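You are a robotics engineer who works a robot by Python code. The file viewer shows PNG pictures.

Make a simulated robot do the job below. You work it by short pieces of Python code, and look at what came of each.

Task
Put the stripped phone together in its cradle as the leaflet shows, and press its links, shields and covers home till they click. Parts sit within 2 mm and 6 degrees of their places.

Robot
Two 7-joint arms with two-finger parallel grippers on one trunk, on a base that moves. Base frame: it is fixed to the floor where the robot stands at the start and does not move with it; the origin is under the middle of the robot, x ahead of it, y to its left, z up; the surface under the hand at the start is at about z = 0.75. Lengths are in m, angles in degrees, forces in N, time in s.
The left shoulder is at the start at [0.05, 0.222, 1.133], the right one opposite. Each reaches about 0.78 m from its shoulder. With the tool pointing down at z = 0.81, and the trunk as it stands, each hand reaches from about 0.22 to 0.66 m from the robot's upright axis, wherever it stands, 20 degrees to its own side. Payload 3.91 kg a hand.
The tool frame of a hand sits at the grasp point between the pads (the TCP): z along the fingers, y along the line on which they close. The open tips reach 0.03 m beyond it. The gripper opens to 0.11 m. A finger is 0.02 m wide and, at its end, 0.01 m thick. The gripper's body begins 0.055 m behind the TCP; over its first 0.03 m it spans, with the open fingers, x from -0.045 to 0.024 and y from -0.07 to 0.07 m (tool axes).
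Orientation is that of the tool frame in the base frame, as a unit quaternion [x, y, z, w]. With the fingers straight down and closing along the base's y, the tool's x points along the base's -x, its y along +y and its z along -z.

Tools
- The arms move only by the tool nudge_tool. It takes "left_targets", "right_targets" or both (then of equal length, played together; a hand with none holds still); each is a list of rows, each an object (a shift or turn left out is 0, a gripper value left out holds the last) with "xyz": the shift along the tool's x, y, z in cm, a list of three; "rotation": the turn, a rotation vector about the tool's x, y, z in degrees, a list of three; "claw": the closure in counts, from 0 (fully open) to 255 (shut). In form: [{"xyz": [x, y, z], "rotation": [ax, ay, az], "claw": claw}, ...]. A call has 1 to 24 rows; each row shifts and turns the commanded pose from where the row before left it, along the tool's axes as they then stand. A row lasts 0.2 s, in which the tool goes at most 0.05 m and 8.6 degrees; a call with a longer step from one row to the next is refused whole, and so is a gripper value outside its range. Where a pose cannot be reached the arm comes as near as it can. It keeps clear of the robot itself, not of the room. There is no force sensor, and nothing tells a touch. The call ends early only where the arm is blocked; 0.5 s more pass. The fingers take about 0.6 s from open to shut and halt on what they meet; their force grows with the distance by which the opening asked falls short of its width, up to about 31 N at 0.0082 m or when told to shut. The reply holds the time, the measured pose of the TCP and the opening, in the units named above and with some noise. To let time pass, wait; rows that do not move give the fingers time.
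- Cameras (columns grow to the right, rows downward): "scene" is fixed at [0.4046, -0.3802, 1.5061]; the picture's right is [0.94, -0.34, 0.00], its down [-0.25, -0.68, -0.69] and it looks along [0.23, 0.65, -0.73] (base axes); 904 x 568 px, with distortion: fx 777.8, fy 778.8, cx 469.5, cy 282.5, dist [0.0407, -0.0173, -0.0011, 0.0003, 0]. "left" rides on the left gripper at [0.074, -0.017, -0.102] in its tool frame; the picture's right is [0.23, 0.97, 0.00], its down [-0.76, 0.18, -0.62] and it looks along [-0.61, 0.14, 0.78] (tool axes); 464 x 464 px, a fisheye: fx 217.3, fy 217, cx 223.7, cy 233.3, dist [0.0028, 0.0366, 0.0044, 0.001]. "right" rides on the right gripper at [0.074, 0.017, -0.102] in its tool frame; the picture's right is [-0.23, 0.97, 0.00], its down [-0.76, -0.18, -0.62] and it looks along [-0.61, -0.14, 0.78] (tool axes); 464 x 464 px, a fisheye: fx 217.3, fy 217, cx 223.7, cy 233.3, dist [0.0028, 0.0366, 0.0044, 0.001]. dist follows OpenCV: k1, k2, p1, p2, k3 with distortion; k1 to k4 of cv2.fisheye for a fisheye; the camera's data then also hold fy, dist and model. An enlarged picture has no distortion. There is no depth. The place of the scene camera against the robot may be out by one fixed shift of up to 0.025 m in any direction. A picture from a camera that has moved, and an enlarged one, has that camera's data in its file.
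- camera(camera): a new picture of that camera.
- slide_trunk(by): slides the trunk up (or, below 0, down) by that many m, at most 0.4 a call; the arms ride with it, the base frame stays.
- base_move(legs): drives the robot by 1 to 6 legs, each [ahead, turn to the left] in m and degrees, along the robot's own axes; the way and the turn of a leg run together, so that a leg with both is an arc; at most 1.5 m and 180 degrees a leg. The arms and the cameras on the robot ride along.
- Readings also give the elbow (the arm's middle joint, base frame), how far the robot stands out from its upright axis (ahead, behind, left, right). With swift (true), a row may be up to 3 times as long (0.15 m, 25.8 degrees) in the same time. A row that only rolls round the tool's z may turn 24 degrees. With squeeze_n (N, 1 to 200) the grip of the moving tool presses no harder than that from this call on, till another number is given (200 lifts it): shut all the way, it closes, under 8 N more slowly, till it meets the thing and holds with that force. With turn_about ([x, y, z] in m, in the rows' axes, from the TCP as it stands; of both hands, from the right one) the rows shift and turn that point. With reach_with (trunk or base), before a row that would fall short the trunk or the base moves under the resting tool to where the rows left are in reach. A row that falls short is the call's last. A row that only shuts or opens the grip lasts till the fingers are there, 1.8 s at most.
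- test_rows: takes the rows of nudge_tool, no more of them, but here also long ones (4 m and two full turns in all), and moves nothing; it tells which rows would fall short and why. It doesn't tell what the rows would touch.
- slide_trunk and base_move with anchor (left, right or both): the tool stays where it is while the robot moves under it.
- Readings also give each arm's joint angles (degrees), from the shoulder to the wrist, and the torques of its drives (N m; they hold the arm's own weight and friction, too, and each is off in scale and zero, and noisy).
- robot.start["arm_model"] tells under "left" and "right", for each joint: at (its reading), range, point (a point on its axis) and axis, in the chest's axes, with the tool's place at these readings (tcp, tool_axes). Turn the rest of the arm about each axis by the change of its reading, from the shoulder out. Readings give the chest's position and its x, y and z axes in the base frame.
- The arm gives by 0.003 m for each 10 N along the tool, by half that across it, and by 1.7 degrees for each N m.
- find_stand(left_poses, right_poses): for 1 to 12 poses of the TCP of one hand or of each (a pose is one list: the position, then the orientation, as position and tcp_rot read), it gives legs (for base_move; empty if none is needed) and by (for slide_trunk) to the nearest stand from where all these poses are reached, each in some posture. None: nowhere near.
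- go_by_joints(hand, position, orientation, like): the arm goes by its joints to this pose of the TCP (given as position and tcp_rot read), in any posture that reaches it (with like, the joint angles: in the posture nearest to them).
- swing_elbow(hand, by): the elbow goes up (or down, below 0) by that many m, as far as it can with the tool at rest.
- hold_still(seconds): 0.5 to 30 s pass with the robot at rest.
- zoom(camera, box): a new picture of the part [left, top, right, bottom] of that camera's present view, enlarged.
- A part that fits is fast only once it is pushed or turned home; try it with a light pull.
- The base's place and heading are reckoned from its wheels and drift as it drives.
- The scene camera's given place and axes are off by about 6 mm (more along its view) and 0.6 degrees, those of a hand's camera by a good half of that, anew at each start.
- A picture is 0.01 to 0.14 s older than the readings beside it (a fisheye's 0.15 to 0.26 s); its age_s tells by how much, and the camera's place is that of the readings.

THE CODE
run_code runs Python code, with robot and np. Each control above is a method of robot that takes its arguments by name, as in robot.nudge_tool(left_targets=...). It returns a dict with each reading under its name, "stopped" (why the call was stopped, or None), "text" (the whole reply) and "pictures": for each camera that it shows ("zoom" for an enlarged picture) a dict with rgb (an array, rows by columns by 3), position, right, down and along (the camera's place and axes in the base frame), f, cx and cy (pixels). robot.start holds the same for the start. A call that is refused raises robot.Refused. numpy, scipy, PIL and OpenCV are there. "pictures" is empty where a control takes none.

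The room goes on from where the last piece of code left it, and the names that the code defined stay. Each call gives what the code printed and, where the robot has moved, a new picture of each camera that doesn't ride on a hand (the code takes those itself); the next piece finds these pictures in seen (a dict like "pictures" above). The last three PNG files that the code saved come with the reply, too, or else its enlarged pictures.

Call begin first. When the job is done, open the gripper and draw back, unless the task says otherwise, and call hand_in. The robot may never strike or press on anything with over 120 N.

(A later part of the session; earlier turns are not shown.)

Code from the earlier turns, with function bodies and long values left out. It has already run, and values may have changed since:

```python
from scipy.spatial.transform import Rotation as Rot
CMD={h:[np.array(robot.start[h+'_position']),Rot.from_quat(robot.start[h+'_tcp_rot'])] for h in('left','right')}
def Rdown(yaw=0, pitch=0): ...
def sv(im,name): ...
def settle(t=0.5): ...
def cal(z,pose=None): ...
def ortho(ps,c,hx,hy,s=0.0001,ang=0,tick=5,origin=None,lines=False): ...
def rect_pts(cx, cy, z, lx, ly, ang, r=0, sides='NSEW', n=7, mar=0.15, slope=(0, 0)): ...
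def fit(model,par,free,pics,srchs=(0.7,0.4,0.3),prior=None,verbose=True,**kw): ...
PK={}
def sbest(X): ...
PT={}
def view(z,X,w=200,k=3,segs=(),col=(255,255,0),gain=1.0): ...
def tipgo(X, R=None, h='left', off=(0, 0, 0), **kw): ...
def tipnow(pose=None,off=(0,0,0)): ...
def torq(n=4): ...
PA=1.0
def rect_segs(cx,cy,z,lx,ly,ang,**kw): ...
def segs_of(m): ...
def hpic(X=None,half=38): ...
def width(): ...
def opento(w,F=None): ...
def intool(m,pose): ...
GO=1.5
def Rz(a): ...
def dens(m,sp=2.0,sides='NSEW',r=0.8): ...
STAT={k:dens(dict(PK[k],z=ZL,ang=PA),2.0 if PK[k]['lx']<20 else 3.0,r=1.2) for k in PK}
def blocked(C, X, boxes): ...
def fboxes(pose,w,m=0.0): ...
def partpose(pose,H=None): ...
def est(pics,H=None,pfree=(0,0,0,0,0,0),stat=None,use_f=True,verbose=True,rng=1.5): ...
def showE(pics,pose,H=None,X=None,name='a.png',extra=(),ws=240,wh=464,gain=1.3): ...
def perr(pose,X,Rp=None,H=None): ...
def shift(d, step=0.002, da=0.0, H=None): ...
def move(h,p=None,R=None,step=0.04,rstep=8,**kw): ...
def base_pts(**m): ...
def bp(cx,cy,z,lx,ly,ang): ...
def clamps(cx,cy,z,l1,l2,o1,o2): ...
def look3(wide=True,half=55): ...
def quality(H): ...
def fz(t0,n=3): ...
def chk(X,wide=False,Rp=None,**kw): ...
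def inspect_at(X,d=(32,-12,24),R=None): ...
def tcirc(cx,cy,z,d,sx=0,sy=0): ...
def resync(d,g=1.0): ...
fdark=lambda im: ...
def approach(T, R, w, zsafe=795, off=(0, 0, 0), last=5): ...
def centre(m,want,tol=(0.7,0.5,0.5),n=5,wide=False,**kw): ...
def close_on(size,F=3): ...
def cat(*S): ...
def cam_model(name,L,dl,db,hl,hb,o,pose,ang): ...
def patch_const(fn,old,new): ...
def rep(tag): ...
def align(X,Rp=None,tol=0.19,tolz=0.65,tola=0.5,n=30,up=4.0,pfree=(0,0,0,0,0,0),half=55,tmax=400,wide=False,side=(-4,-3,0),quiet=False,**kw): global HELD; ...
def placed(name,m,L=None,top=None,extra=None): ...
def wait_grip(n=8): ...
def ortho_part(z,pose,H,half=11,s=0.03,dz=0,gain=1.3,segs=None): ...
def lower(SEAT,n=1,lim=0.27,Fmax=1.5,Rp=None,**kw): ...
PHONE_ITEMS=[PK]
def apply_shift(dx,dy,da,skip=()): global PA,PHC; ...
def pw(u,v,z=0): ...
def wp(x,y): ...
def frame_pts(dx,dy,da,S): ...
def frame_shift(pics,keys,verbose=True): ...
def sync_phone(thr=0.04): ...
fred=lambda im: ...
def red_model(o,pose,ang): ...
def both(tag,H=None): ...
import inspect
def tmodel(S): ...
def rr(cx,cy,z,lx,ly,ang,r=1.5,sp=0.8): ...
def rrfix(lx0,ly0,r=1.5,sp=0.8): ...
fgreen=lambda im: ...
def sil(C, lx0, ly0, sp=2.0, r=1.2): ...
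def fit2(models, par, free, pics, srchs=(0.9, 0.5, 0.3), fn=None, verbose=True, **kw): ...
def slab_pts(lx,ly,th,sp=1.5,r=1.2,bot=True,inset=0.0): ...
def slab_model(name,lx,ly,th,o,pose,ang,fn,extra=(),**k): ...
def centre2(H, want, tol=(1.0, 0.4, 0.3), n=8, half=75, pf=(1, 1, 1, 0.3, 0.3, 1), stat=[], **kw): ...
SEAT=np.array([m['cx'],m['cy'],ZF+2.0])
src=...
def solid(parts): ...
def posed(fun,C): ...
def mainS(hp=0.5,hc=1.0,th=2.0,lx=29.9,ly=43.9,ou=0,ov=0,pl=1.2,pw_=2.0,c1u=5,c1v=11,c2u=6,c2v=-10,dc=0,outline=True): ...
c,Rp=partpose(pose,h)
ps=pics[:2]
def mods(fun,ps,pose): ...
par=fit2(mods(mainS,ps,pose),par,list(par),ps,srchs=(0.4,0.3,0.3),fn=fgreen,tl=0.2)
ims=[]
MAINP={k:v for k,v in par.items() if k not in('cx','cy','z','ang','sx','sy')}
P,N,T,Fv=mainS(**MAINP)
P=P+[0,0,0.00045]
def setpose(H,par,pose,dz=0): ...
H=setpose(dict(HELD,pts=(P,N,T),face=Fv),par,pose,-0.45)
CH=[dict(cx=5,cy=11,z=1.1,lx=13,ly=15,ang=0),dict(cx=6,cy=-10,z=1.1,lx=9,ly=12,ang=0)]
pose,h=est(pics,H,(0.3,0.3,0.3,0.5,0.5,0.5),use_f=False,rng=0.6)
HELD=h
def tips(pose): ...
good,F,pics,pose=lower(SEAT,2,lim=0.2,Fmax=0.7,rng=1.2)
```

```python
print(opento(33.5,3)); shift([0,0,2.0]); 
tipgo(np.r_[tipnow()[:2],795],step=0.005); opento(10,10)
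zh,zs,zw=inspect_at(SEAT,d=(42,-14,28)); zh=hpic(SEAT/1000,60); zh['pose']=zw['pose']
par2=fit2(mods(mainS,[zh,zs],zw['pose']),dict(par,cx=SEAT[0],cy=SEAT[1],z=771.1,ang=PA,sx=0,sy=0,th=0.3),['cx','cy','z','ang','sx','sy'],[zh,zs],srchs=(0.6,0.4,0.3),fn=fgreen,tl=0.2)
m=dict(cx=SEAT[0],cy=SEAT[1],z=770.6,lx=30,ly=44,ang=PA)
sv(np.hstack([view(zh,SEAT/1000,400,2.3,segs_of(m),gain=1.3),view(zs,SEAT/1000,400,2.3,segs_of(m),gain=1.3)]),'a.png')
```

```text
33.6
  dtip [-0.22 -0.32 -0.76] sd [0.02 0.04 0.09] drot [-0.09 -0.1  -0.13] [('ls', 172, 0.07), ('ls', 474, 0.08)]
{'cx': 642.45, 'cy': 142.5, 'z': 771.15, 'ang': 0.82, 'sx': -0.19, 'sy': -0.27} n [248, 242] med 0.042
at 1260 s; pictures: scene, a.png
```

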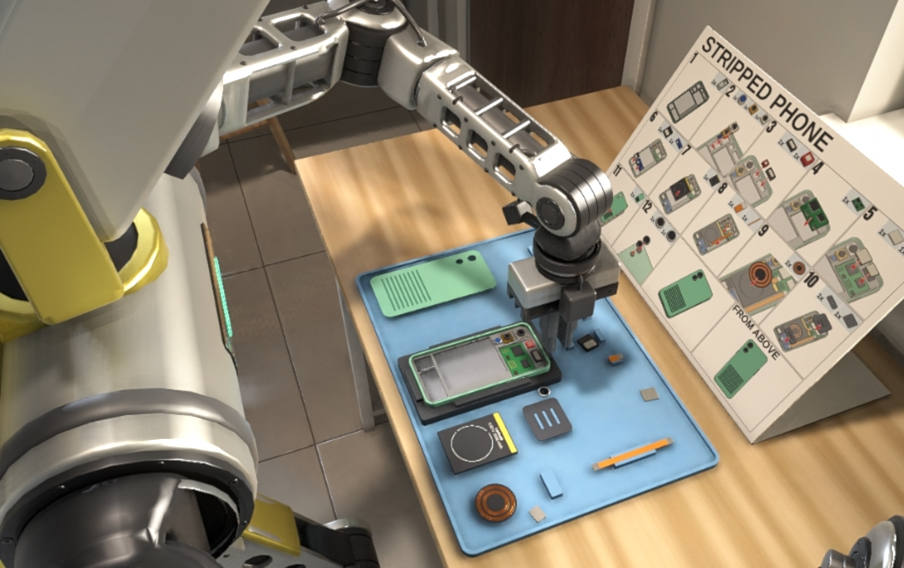

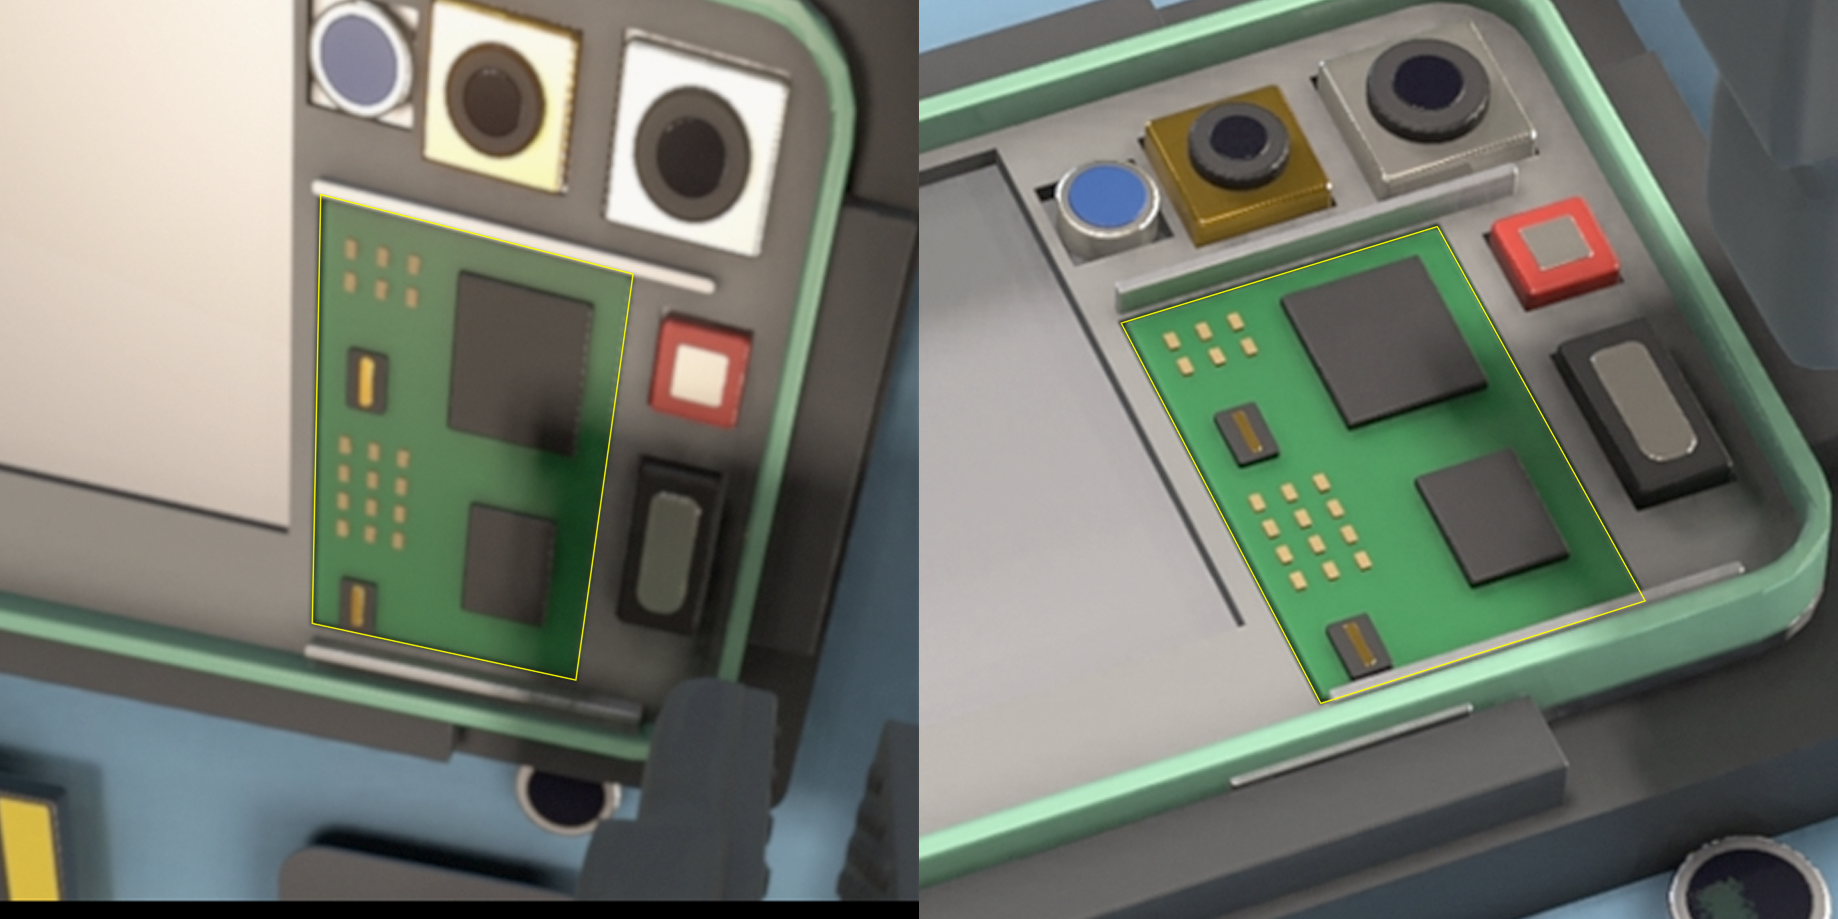

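```python
MB=dict(cx=par2['cx'],cy=par2['cy'],z=770.7,lx=30,ly=44,ang=par2['ang'])
def onb(b,u,v,z=None):
    p=np.array([b['cx'],b['cy'],0])+Rz(b['ang']).apply([u,v,0]); return dict(cx=p[0],cy=p[1],z=b['z'] if z is None else z,ang=b['ang'])
print(len(PHONE_ITEMS),[list(d) for d in PHONE_ITEMS])
PK['MB']=MB
PK['c1']=dict(onb(MB,5,11,771.85),lx=13,ly=15); PK['c2']=dict(onb(MB,6,-10,771.85),lx=9,ly=12)
STAT.pop('main')
pads=cat(*[rect_pts(u,v,0.4,1.2,2.05,0,r=0.55,n=1,mar=0.5) for u in(-6,-9,-12) for v in(18,15,-1,-4,-7,-10)])
STAT['mpads']=tmodel(pads)(MB['cx'],MB['cy'],MB['z'],MB['ang'])
s=PT['sh1']; S0=np.array([s['cx'],s['cy'],s['z']])
tipgo(np.r_[tipnow()[:2],800]); tipgo(S0+[-28,-14,45],Rdown(-89)); tipgo(S0+[-28,-14,24],step=0.01); settle()
zh=hpic(S0/1000,38); zw=hpic((S0+[-70,50,0])/1000,130); pose,_=est([zh,zw],None); zs=sbest(S0/1000)
sv(np.hstack([view(zh,S0/1000,300,3,gain=1.3),view(zs,S0/1000,200,4.5,gain=1.3)]),'a.png')
sv(np.hstack([ortho(zh,S0/1000,0.013,0.013,0.00003),ortho(zs,S0/1000,0.013,0.013,0.00003)]),'b.png')
```

```text
1 [['sil', 'gold', 'blu', 'red', 'ear', 'main', 'bat', 'spk', 'sub']]
  dtip [ 0.08  0.63 -0.5 ] sd [0.07 0.07 0.23] drot [-0.06 -0.06 -0.02] [('ls', 242, 0.09)]
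at 1263 s; pictures: scene, a.png, b.png
```

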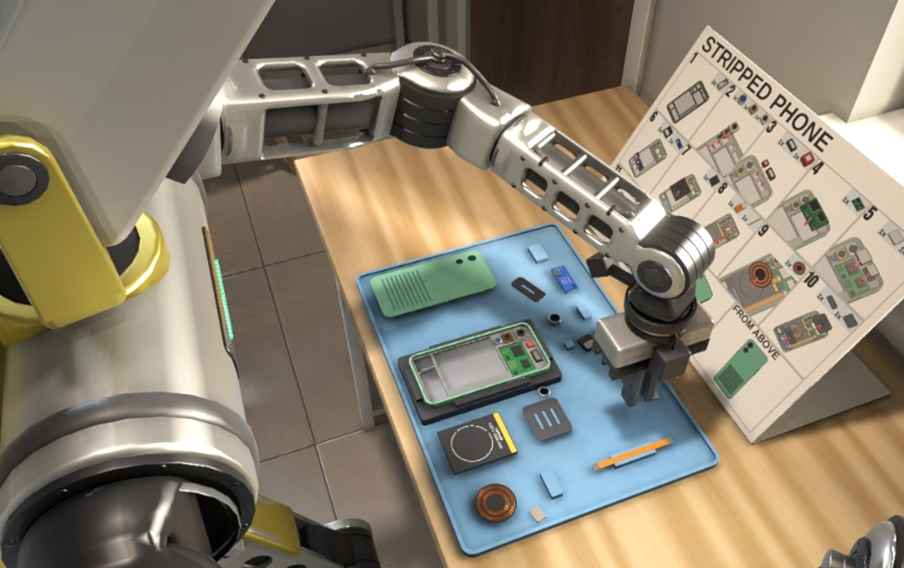

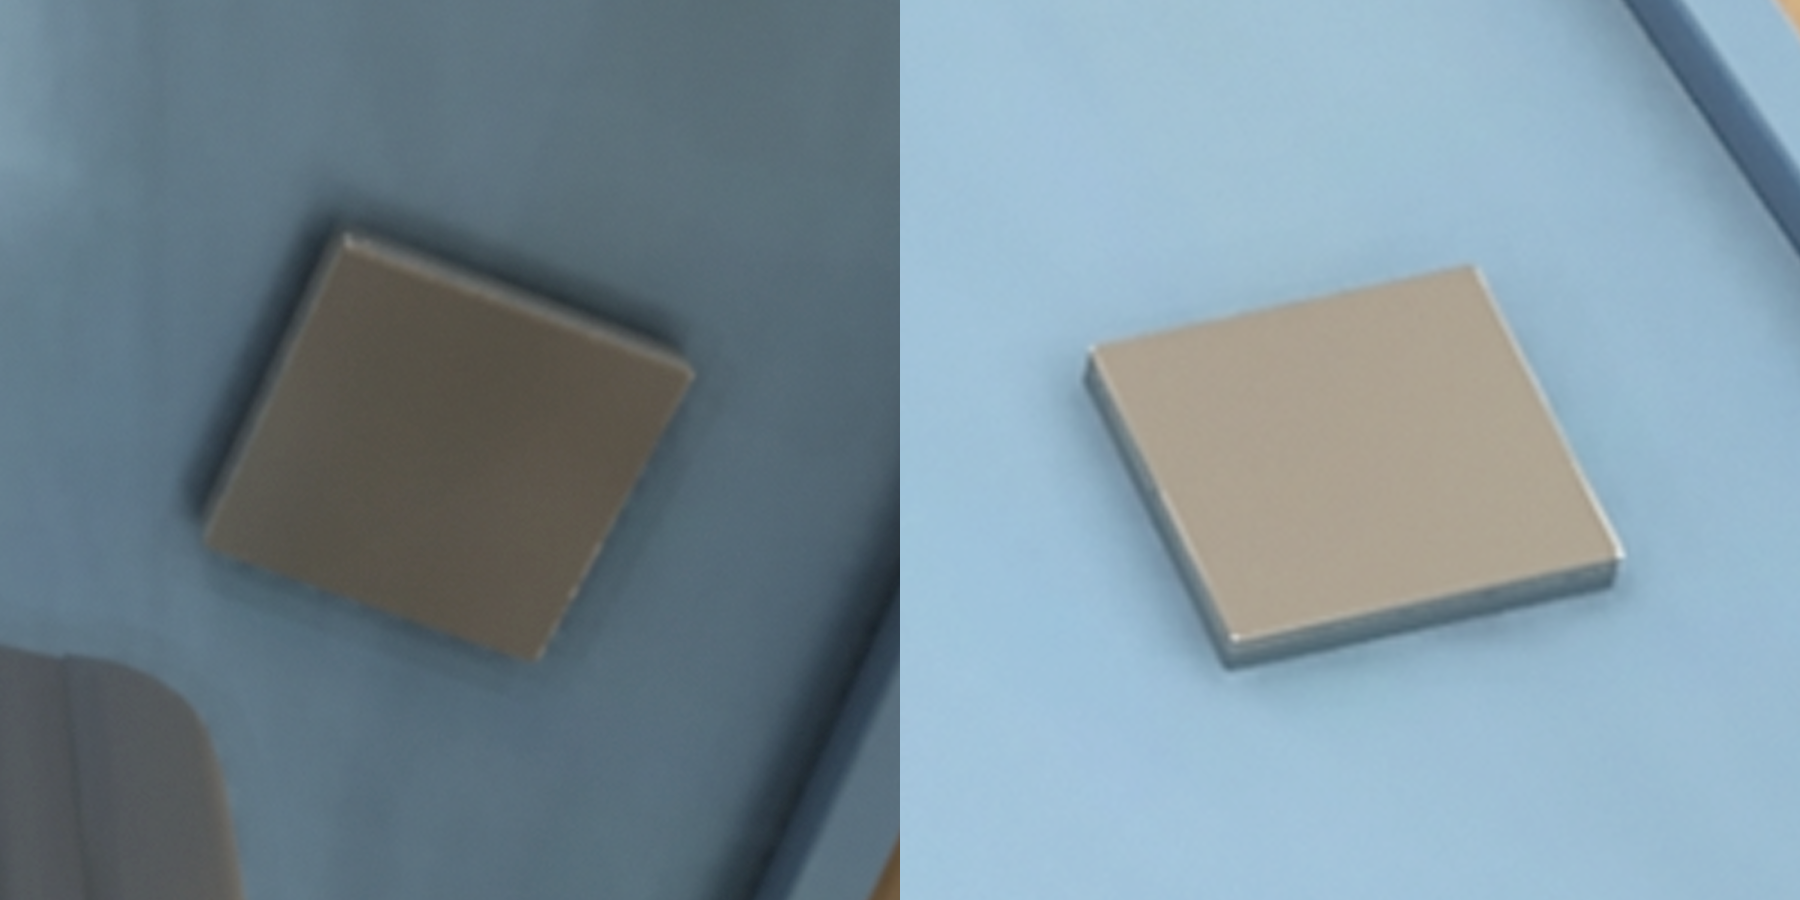

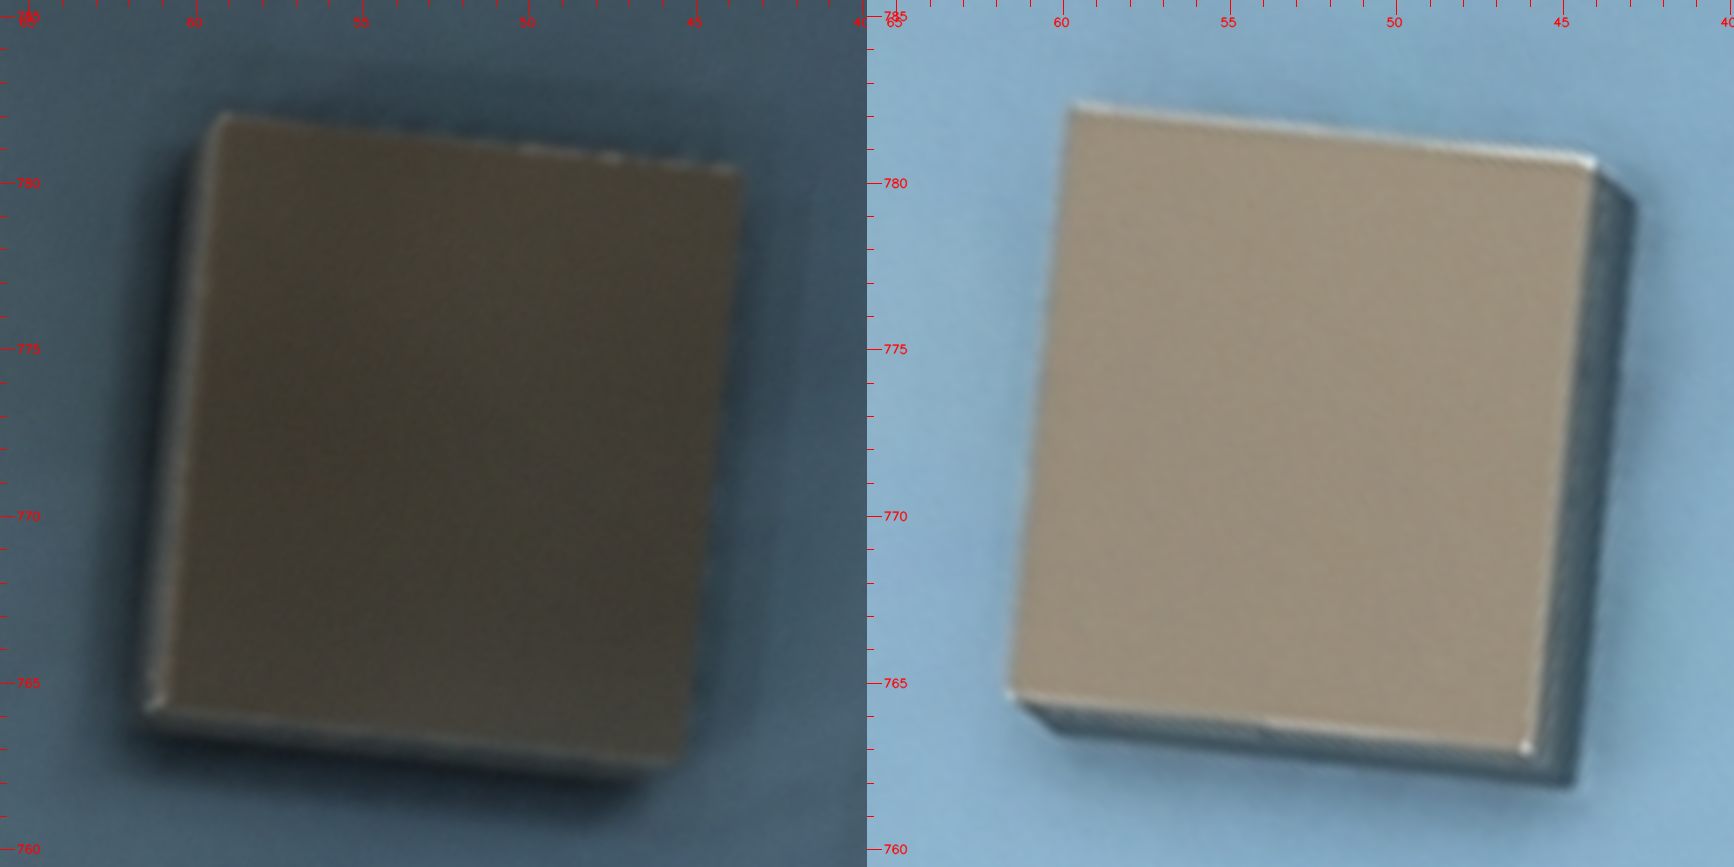

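```python
fwarm=lambda im:im[...,0]-im[...,2]
P,N,T=dens(dict(cx=0,cy=0,z=0,lx=17.8,ly=15.8,ang=0),1.0,r=1.0)
r=fit(tmodel((P,-N,T)),dict(cx=772.3,cy=52.5,z=755.7,ang=-6),['cx','cy','z','ang'],[zh,zs],fn=fwarm)
s=PT['sh1']=dict(r,lx=17.8,ly=15.8); S0=np.array([s['cx'],s['cy'],s['z']])
R=Rdown(s['ang'])
approach(S0+[0,0,1.0],R,20,zsafe=785)
H=slab_model('sh1',17.8,15.8,2.0,intool(s,CMD['left']),CMD['left'],s['ang'],fwarm,bot=False,sp=1.0)
pics=look3(False,55); pose,h=est(pics,H,(1,1,0.8,0.3,0.3,1),stat=[],use_f=True); print(partpose(pose,h)[0],tipnow(pose),quality(h))
showE(pics[:2],pose,h,ws=300)
```

```text
{'cx': 772.25, 'cy': 52.58, 'z': 755.71, 'ang': -5.96} n 120 med 0.04
  dtip [-0.22  0.61  0.25] sd [0.28 0.33 0.55] drot [ 0.02 -0.   -0.04] [('lp', 49, 0.05), ('sf', 18, 0.06), ('sp', 23, 0.01)]
  part in tool [-0.04 -0.79  0.76] dR [-0.03 -0.31 -0.28] sd [0.11 0.05 0.2  0.29 0.25 0.28]
[772.03  52.38 756.2 ] [772.07  53.17 756.96] {'lp': 49, 'sf': 18, 'sp': 23}
at 1271 s; pictures: scene, a.png
```

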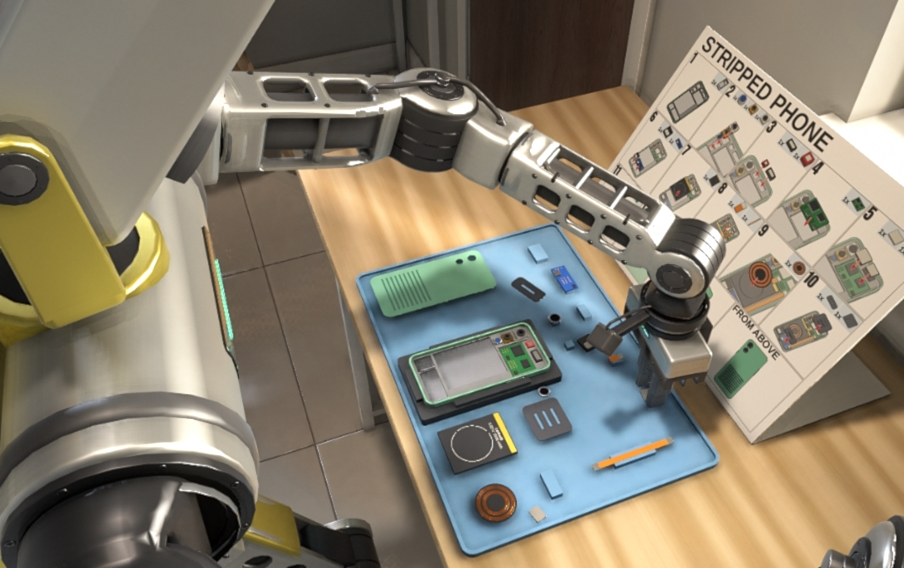

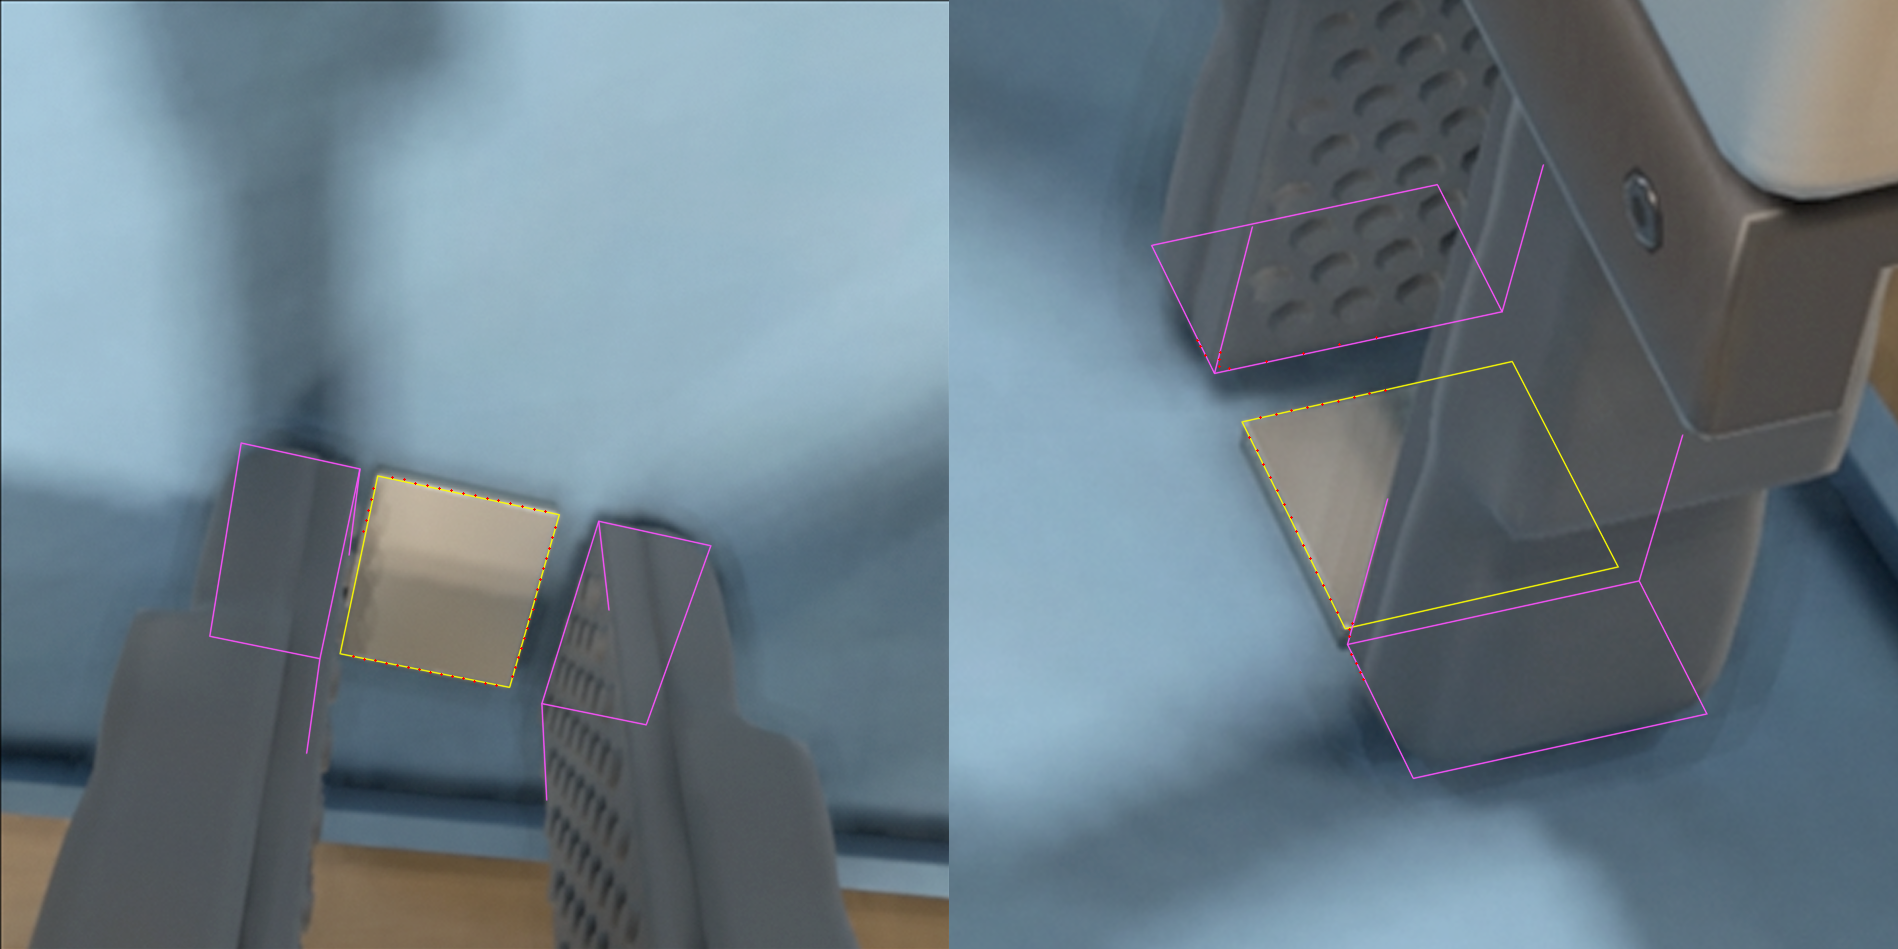

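```python
pics,pose,H=centre2(h,(0,0,-1.05),tol=(1.0,0.45,0.3),half=55,pf=(1,1,0.8,0.3,0.3,1))
print(opento(16-3.2,2),opento(16-7,3))
H=dict(H,t=np.array([H['t'][0],0,H['t'][2]]))
shift([0,0,4],0.001); settle(); print(width())
pics=look3(False,55); pose,h=est(pics,H,(0.7,0.3,0.8,2,2,1),stat=[],use_f=True); print(partpose(pose,h)[0],np.degrees(partpose(pose,h)[1].as_rotvec()),quality(h))
showE(pics[:2],pose,h,ws=300)
```

```text
dtip [-0.21  0.63  0.27] sd [0.28 0.33 0.55] drot [ 0.01 -0.   -0.03] [('lp', 49, 0.03), ('sf', 17, 0.05), ('sp', 23, 0.02)]
  part in tool [-0.06 -0.81  0.79] dR [-0.04 -0.22  0.09] sd [0.1  0.05 0.18 0.29 0.24 0.28]
0 in tool [-0.06 -0.81  0.79] part [772.06  52.38 756.18] rel [ 0.06 -0.54 -5.8 ] {'lp': 49, 'sf': 17, 'sp': 23}
1 in tool [ 0.44 -0.18 -1.53] part [771.81  52.1  756.71] rel [ 0.12 -0.46 -5.81] {'lp': 51, 'sf': 11, 'sp': 24}
2 in tool [ 0.62 -0.33 -1.55] part [771.49  51.72 757.34] rel [ 0.18 -0.32 -5.71] {'lp': 52, 'sf': 11, 'sp': 24}
3 in tool [ 0.22  0.29 -0.86] part [771.57  51.81 757.14] rel [ 0.17 -0.1  -6.01] {'lp': 59, 'sf': 9, 'sp': 24}
13.5 9.5
9.5
  dtip [0.23 0.46 0.38] sd [0.28 0.34 0.56] drot [ 0.    0.   -0.01] [('lp', 21, 0.02), ('sf', 6, 0.01), ('sp', 12, 0.01)]
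  part in tool [1.43 0.   0.25] dR [0.1  1.84 0.06] sd [0.35 0.3  0.66 1.48 0.63 0.73]
[770.11  52.36 760.33] [ 0.18  1.73 -6.09] {'lp': 21, 'sf': 6, 'sp': 12}
at 1283 s; pictures: scene, a.png
```

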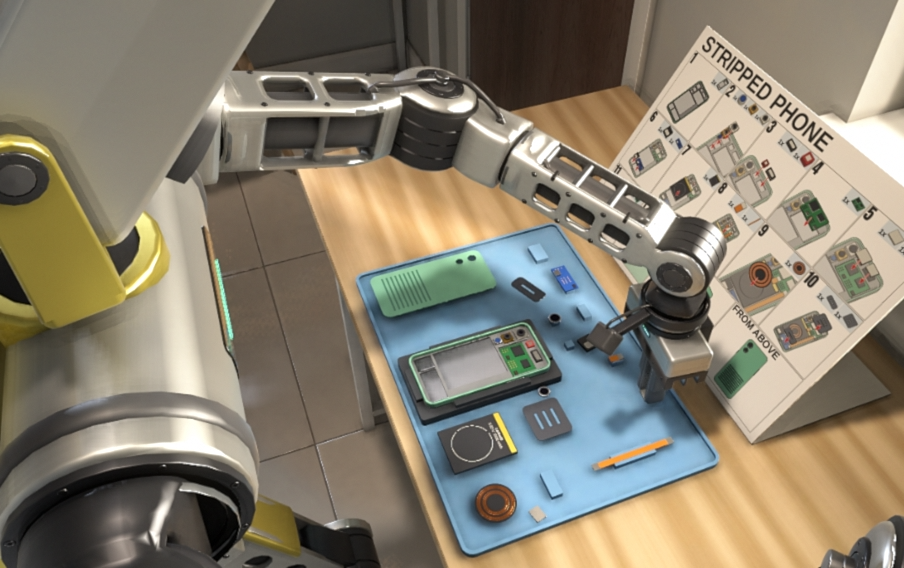

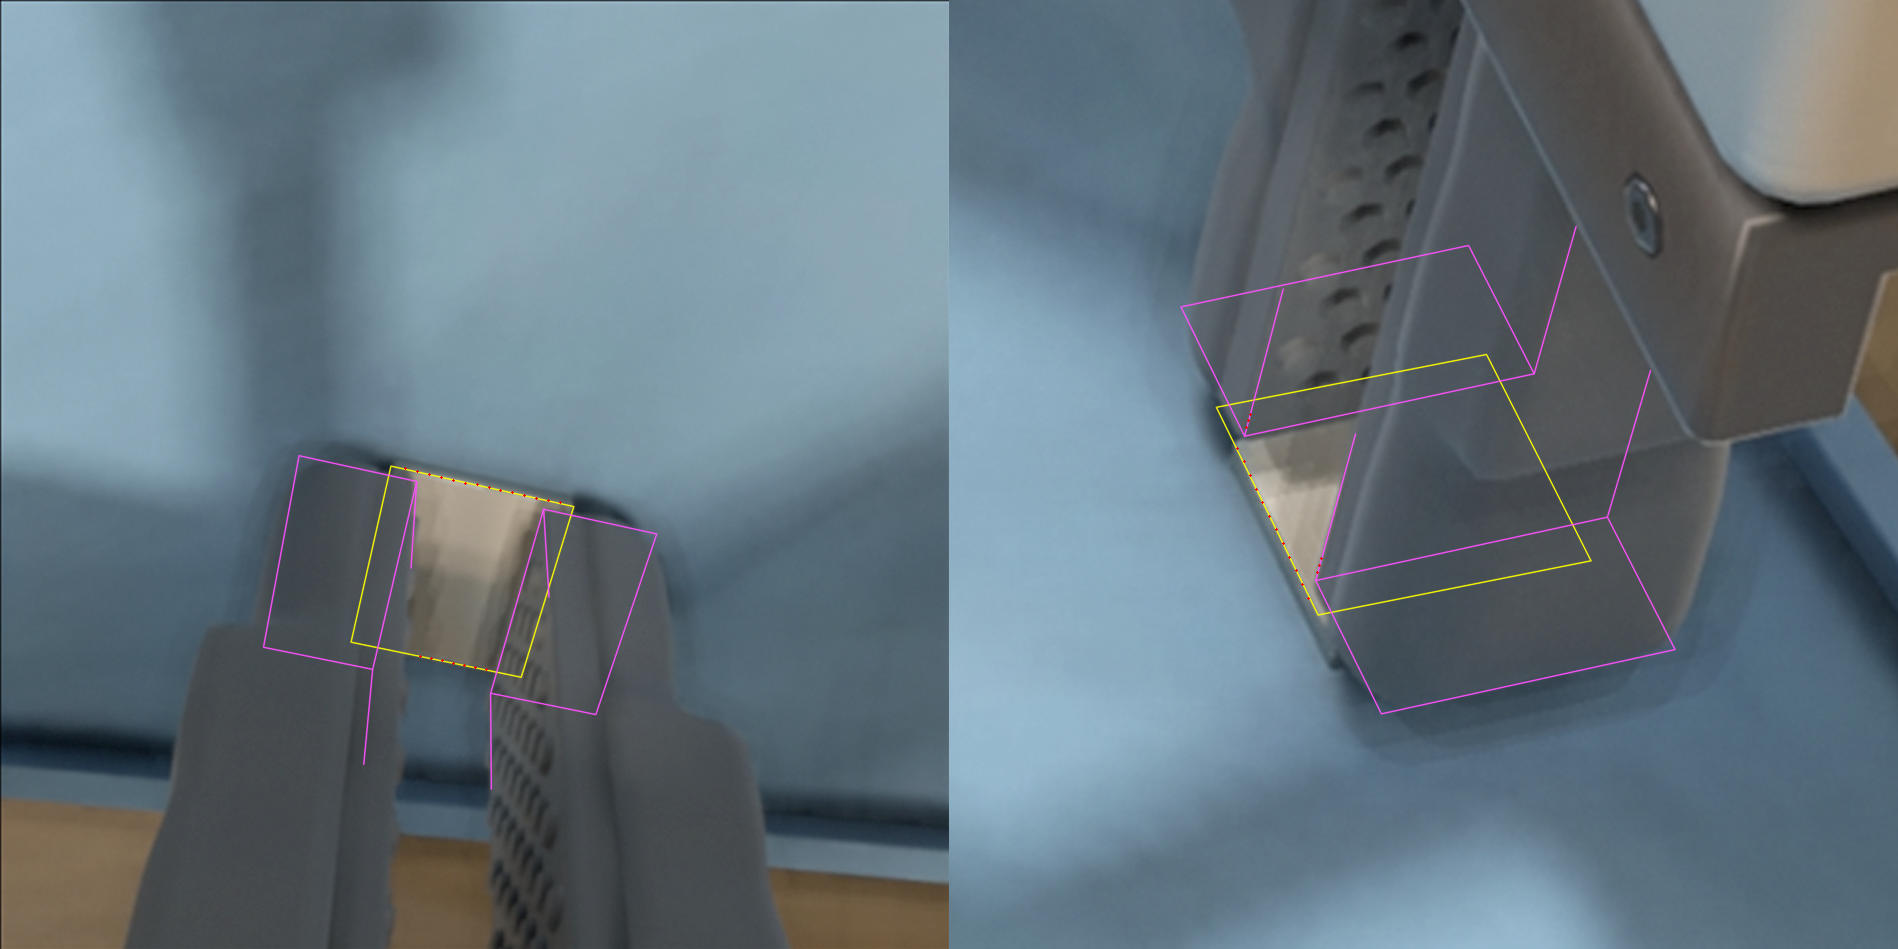

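```python
opento(20,10)
STAT['part']=tmodel(dens(dict(cx=0,cy=0,z=0,lx=17.8,ly=15.8,ang=0),1.0,r=1.0))(s['cx'],s['cy'],s['z'],s['ang'])
tipgo(S0+[0,0,0.9],step=0.002); settle()
pics,pose,o=centre(s,(0,0,0.9),tol=(1.0,0.5,0.6),wide=False,n=3)
t0,_=torq(3)
for i in range(3):
    shift([0,0,-1.0]); F=fz(t0); pics=look3(False); pose,_=est(pics,None,use_f=True,verbose=False); print('F',F.round(1),'tip',tipnow(pose),'in tool',intool(s,pose),'cmd',tipnow())
    if F[2]>0.5 or tipnow(pose)[2]<754.9: break
showE(pics[:2],pose,None,ws=300,extra=[s])
```

```text
dtip [-0.3   0.81 -0.17] sd [0.09 0.04 0.15] drot [ 0.01  0.01 -0.05] [('ls', 46, 0.03), ('sf', 20, 0.07)]
0 in tool [-0.33 -0.76  0.73]
1 in tool [0.19 0.24 1.5 ]
F [ 0.1  0.  -0. ] tip [773.51  52.57 754.69] in tool [ 1.26 -0.12 -1.02] cmd [772.51  51.73 755.81]
at 1292 s; pictures: scene, a.png
```

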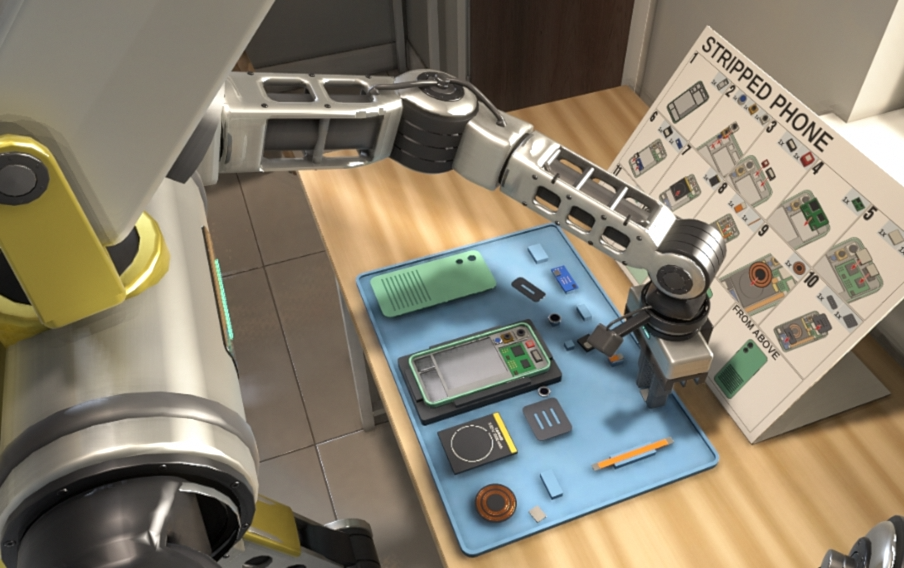

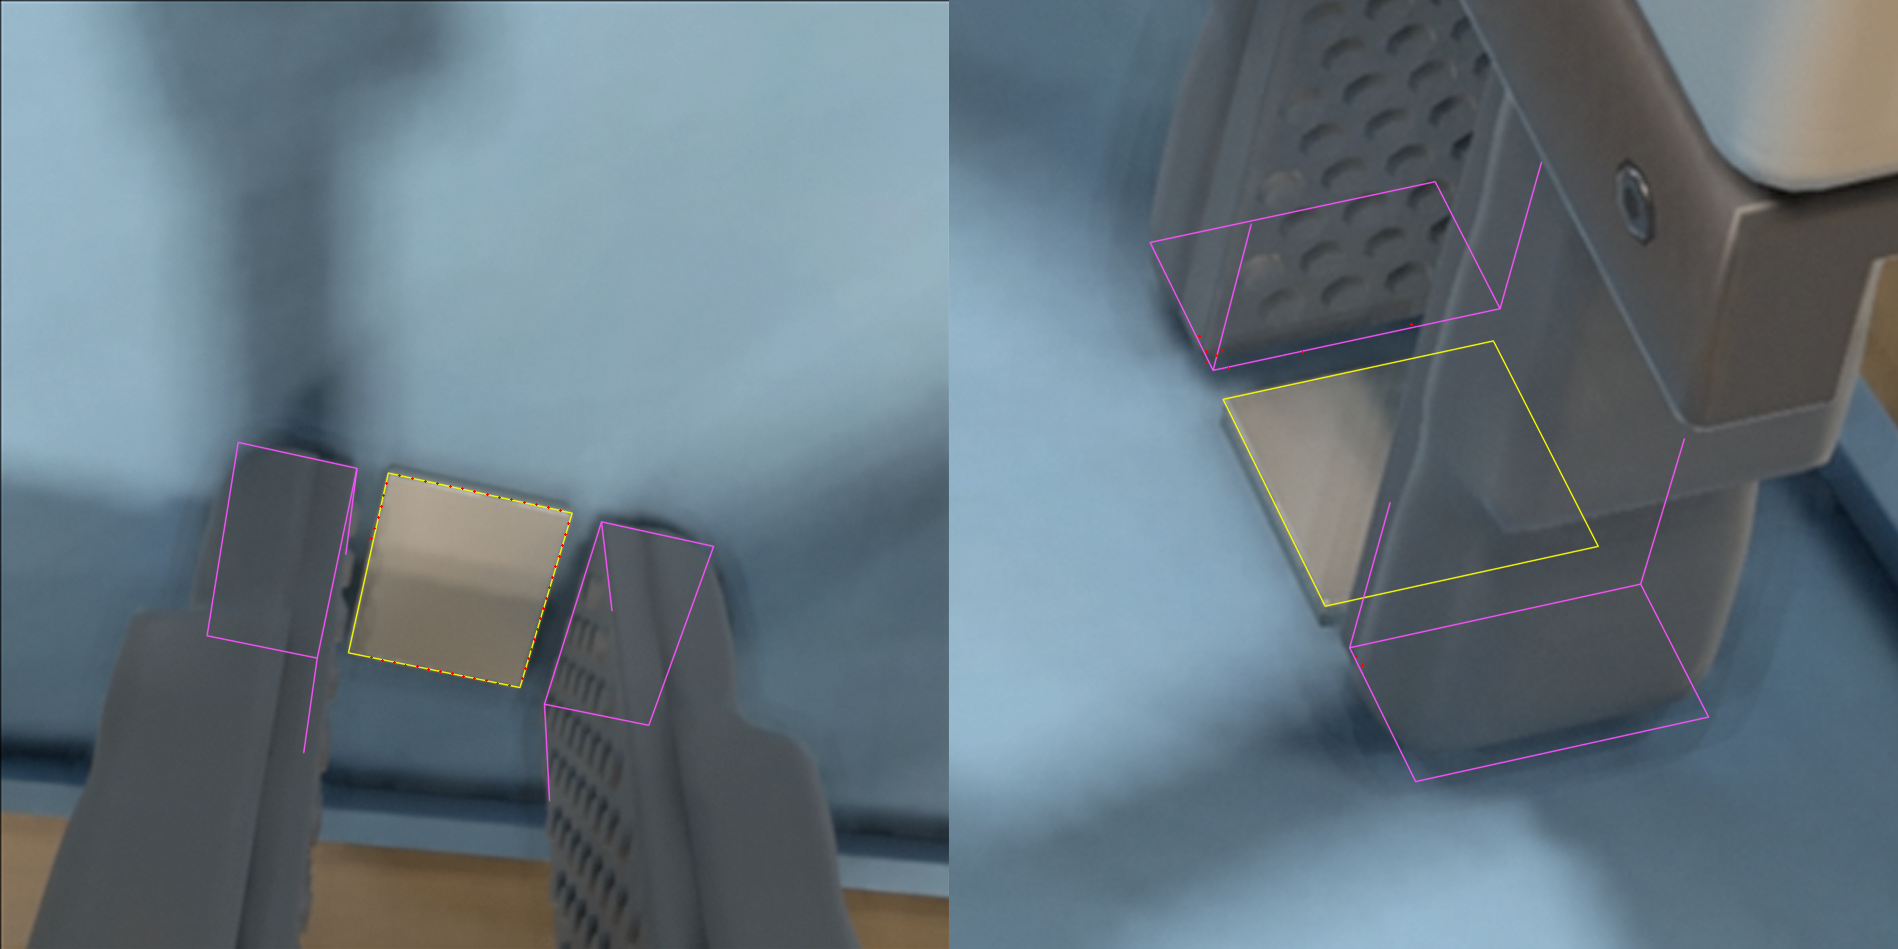

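```python
def feel(n=4,thr=0.5,t0=None,verbose=True):
    if t0 is None: t0,_=torq(4)
    for i in range(n):
        shift([0,0,-1.0]); F=fz(t0,4)
        if verbose: print('F',F.round(1),'cmd z',tipnow()[2].round(2))
        if F[2]>thr: break
    return F,t0
F,t0=feel(3)
pics=look3(False); pose,_=est(pics,None,use_f=False); print(tipnow(pose),intool(s,pose))
showE(pics[:2],pose,None,ws=300,extra=[s])
```

```text
F [ 0.1 -0.1 -0.3] cmd z 754.81
F [ 0.  -0.   0.1] cmd z 753.81
F [0.3 0.5 1. ] cmd z 752.81
  dtip [ 0.95  0.99 -0.53] sd [0.2  0.05 0.34] drot [0.   0.04 0.  ] [('ls', 48, 0.03)]
[773.46  52.73 752.27] [ 1.19 -0.27 -3.43]
at 1301 s; pictures: scene, a.png
```

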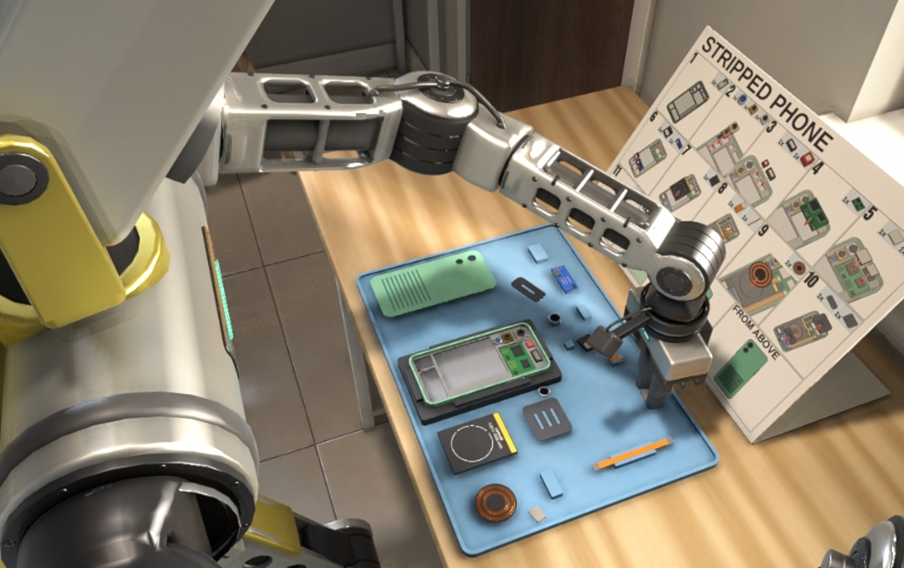

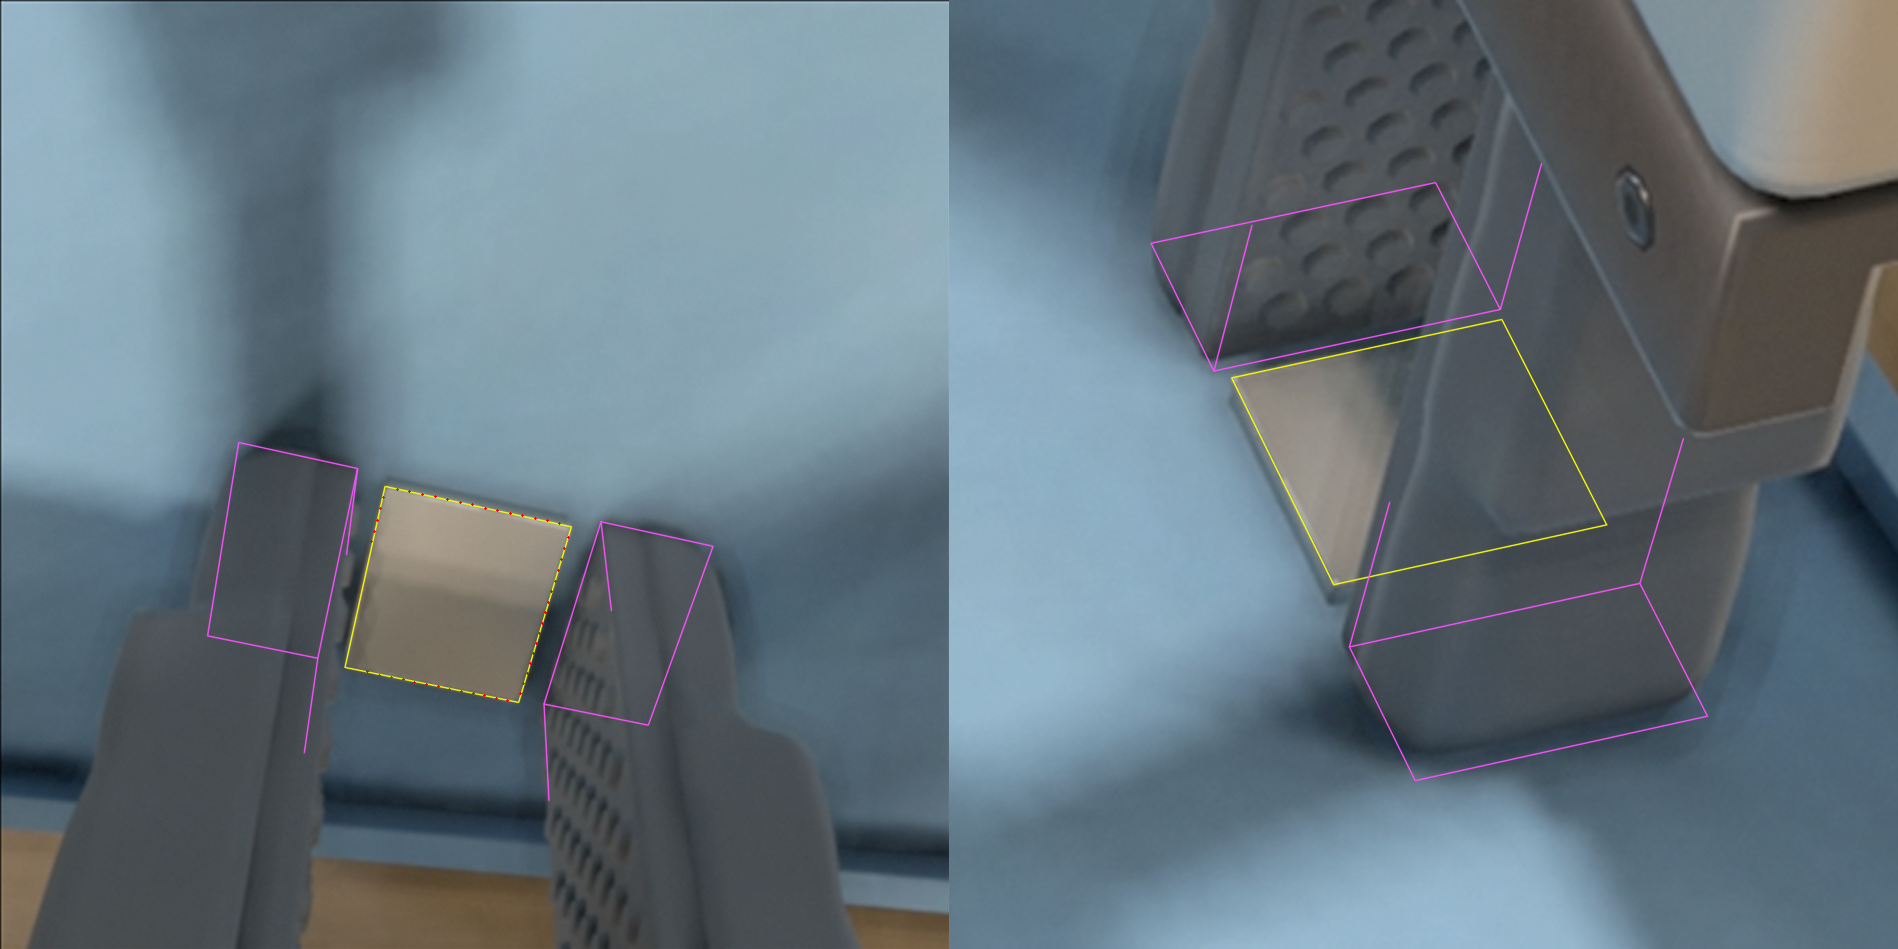

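```python
shift([0,0,1.0]); print(fz(t0).round(1)); resync([0,0.4,0.8]); STAT.pop('part')
print(opento(16-3.2,2),opento(16-7,3))
shift([0,0,4],0.001); settle(); print(width())
H=dict(H,t=np.array([0.1,0,-1.2]),R=CMD['left'][1].inv()*Rz(s['ang']))
pics=look3(False,55); pose,h=est(pics,H,(0.7,0.3,0.5,2,2,1),stat=[],use_f=True); print(partpose(pose,h)[0],np.degrees(partpose(pose,h)[1].as_rotvec()),quality(h))
showE(pics[:2],pose,h,ws=300)
```

```text
[-0.  -0.2  0. ]
16.2 16.2
16.2
  dtip [-0.    0.65  0.43] sd [0.28 0.34 0.56] drot [-0.    0.    0.03] [('lp', 47, 0.03), ('sf', 14, 0.12), ('sp', 21, 0.01)]
  part in tool [ 0.06 -0.01 -1.67] dR [ 1.06 -1.88  0.38] sd [0.14 0.06 0.26 0.89 0.42 0.37]
[772.44  52.78 760.7 ] [-1.16 -1.82 -6.3 ] {'lp': 47, 'sf': 14, 'sp': 21}
at 1310 s; pictures: scene, a.png
```

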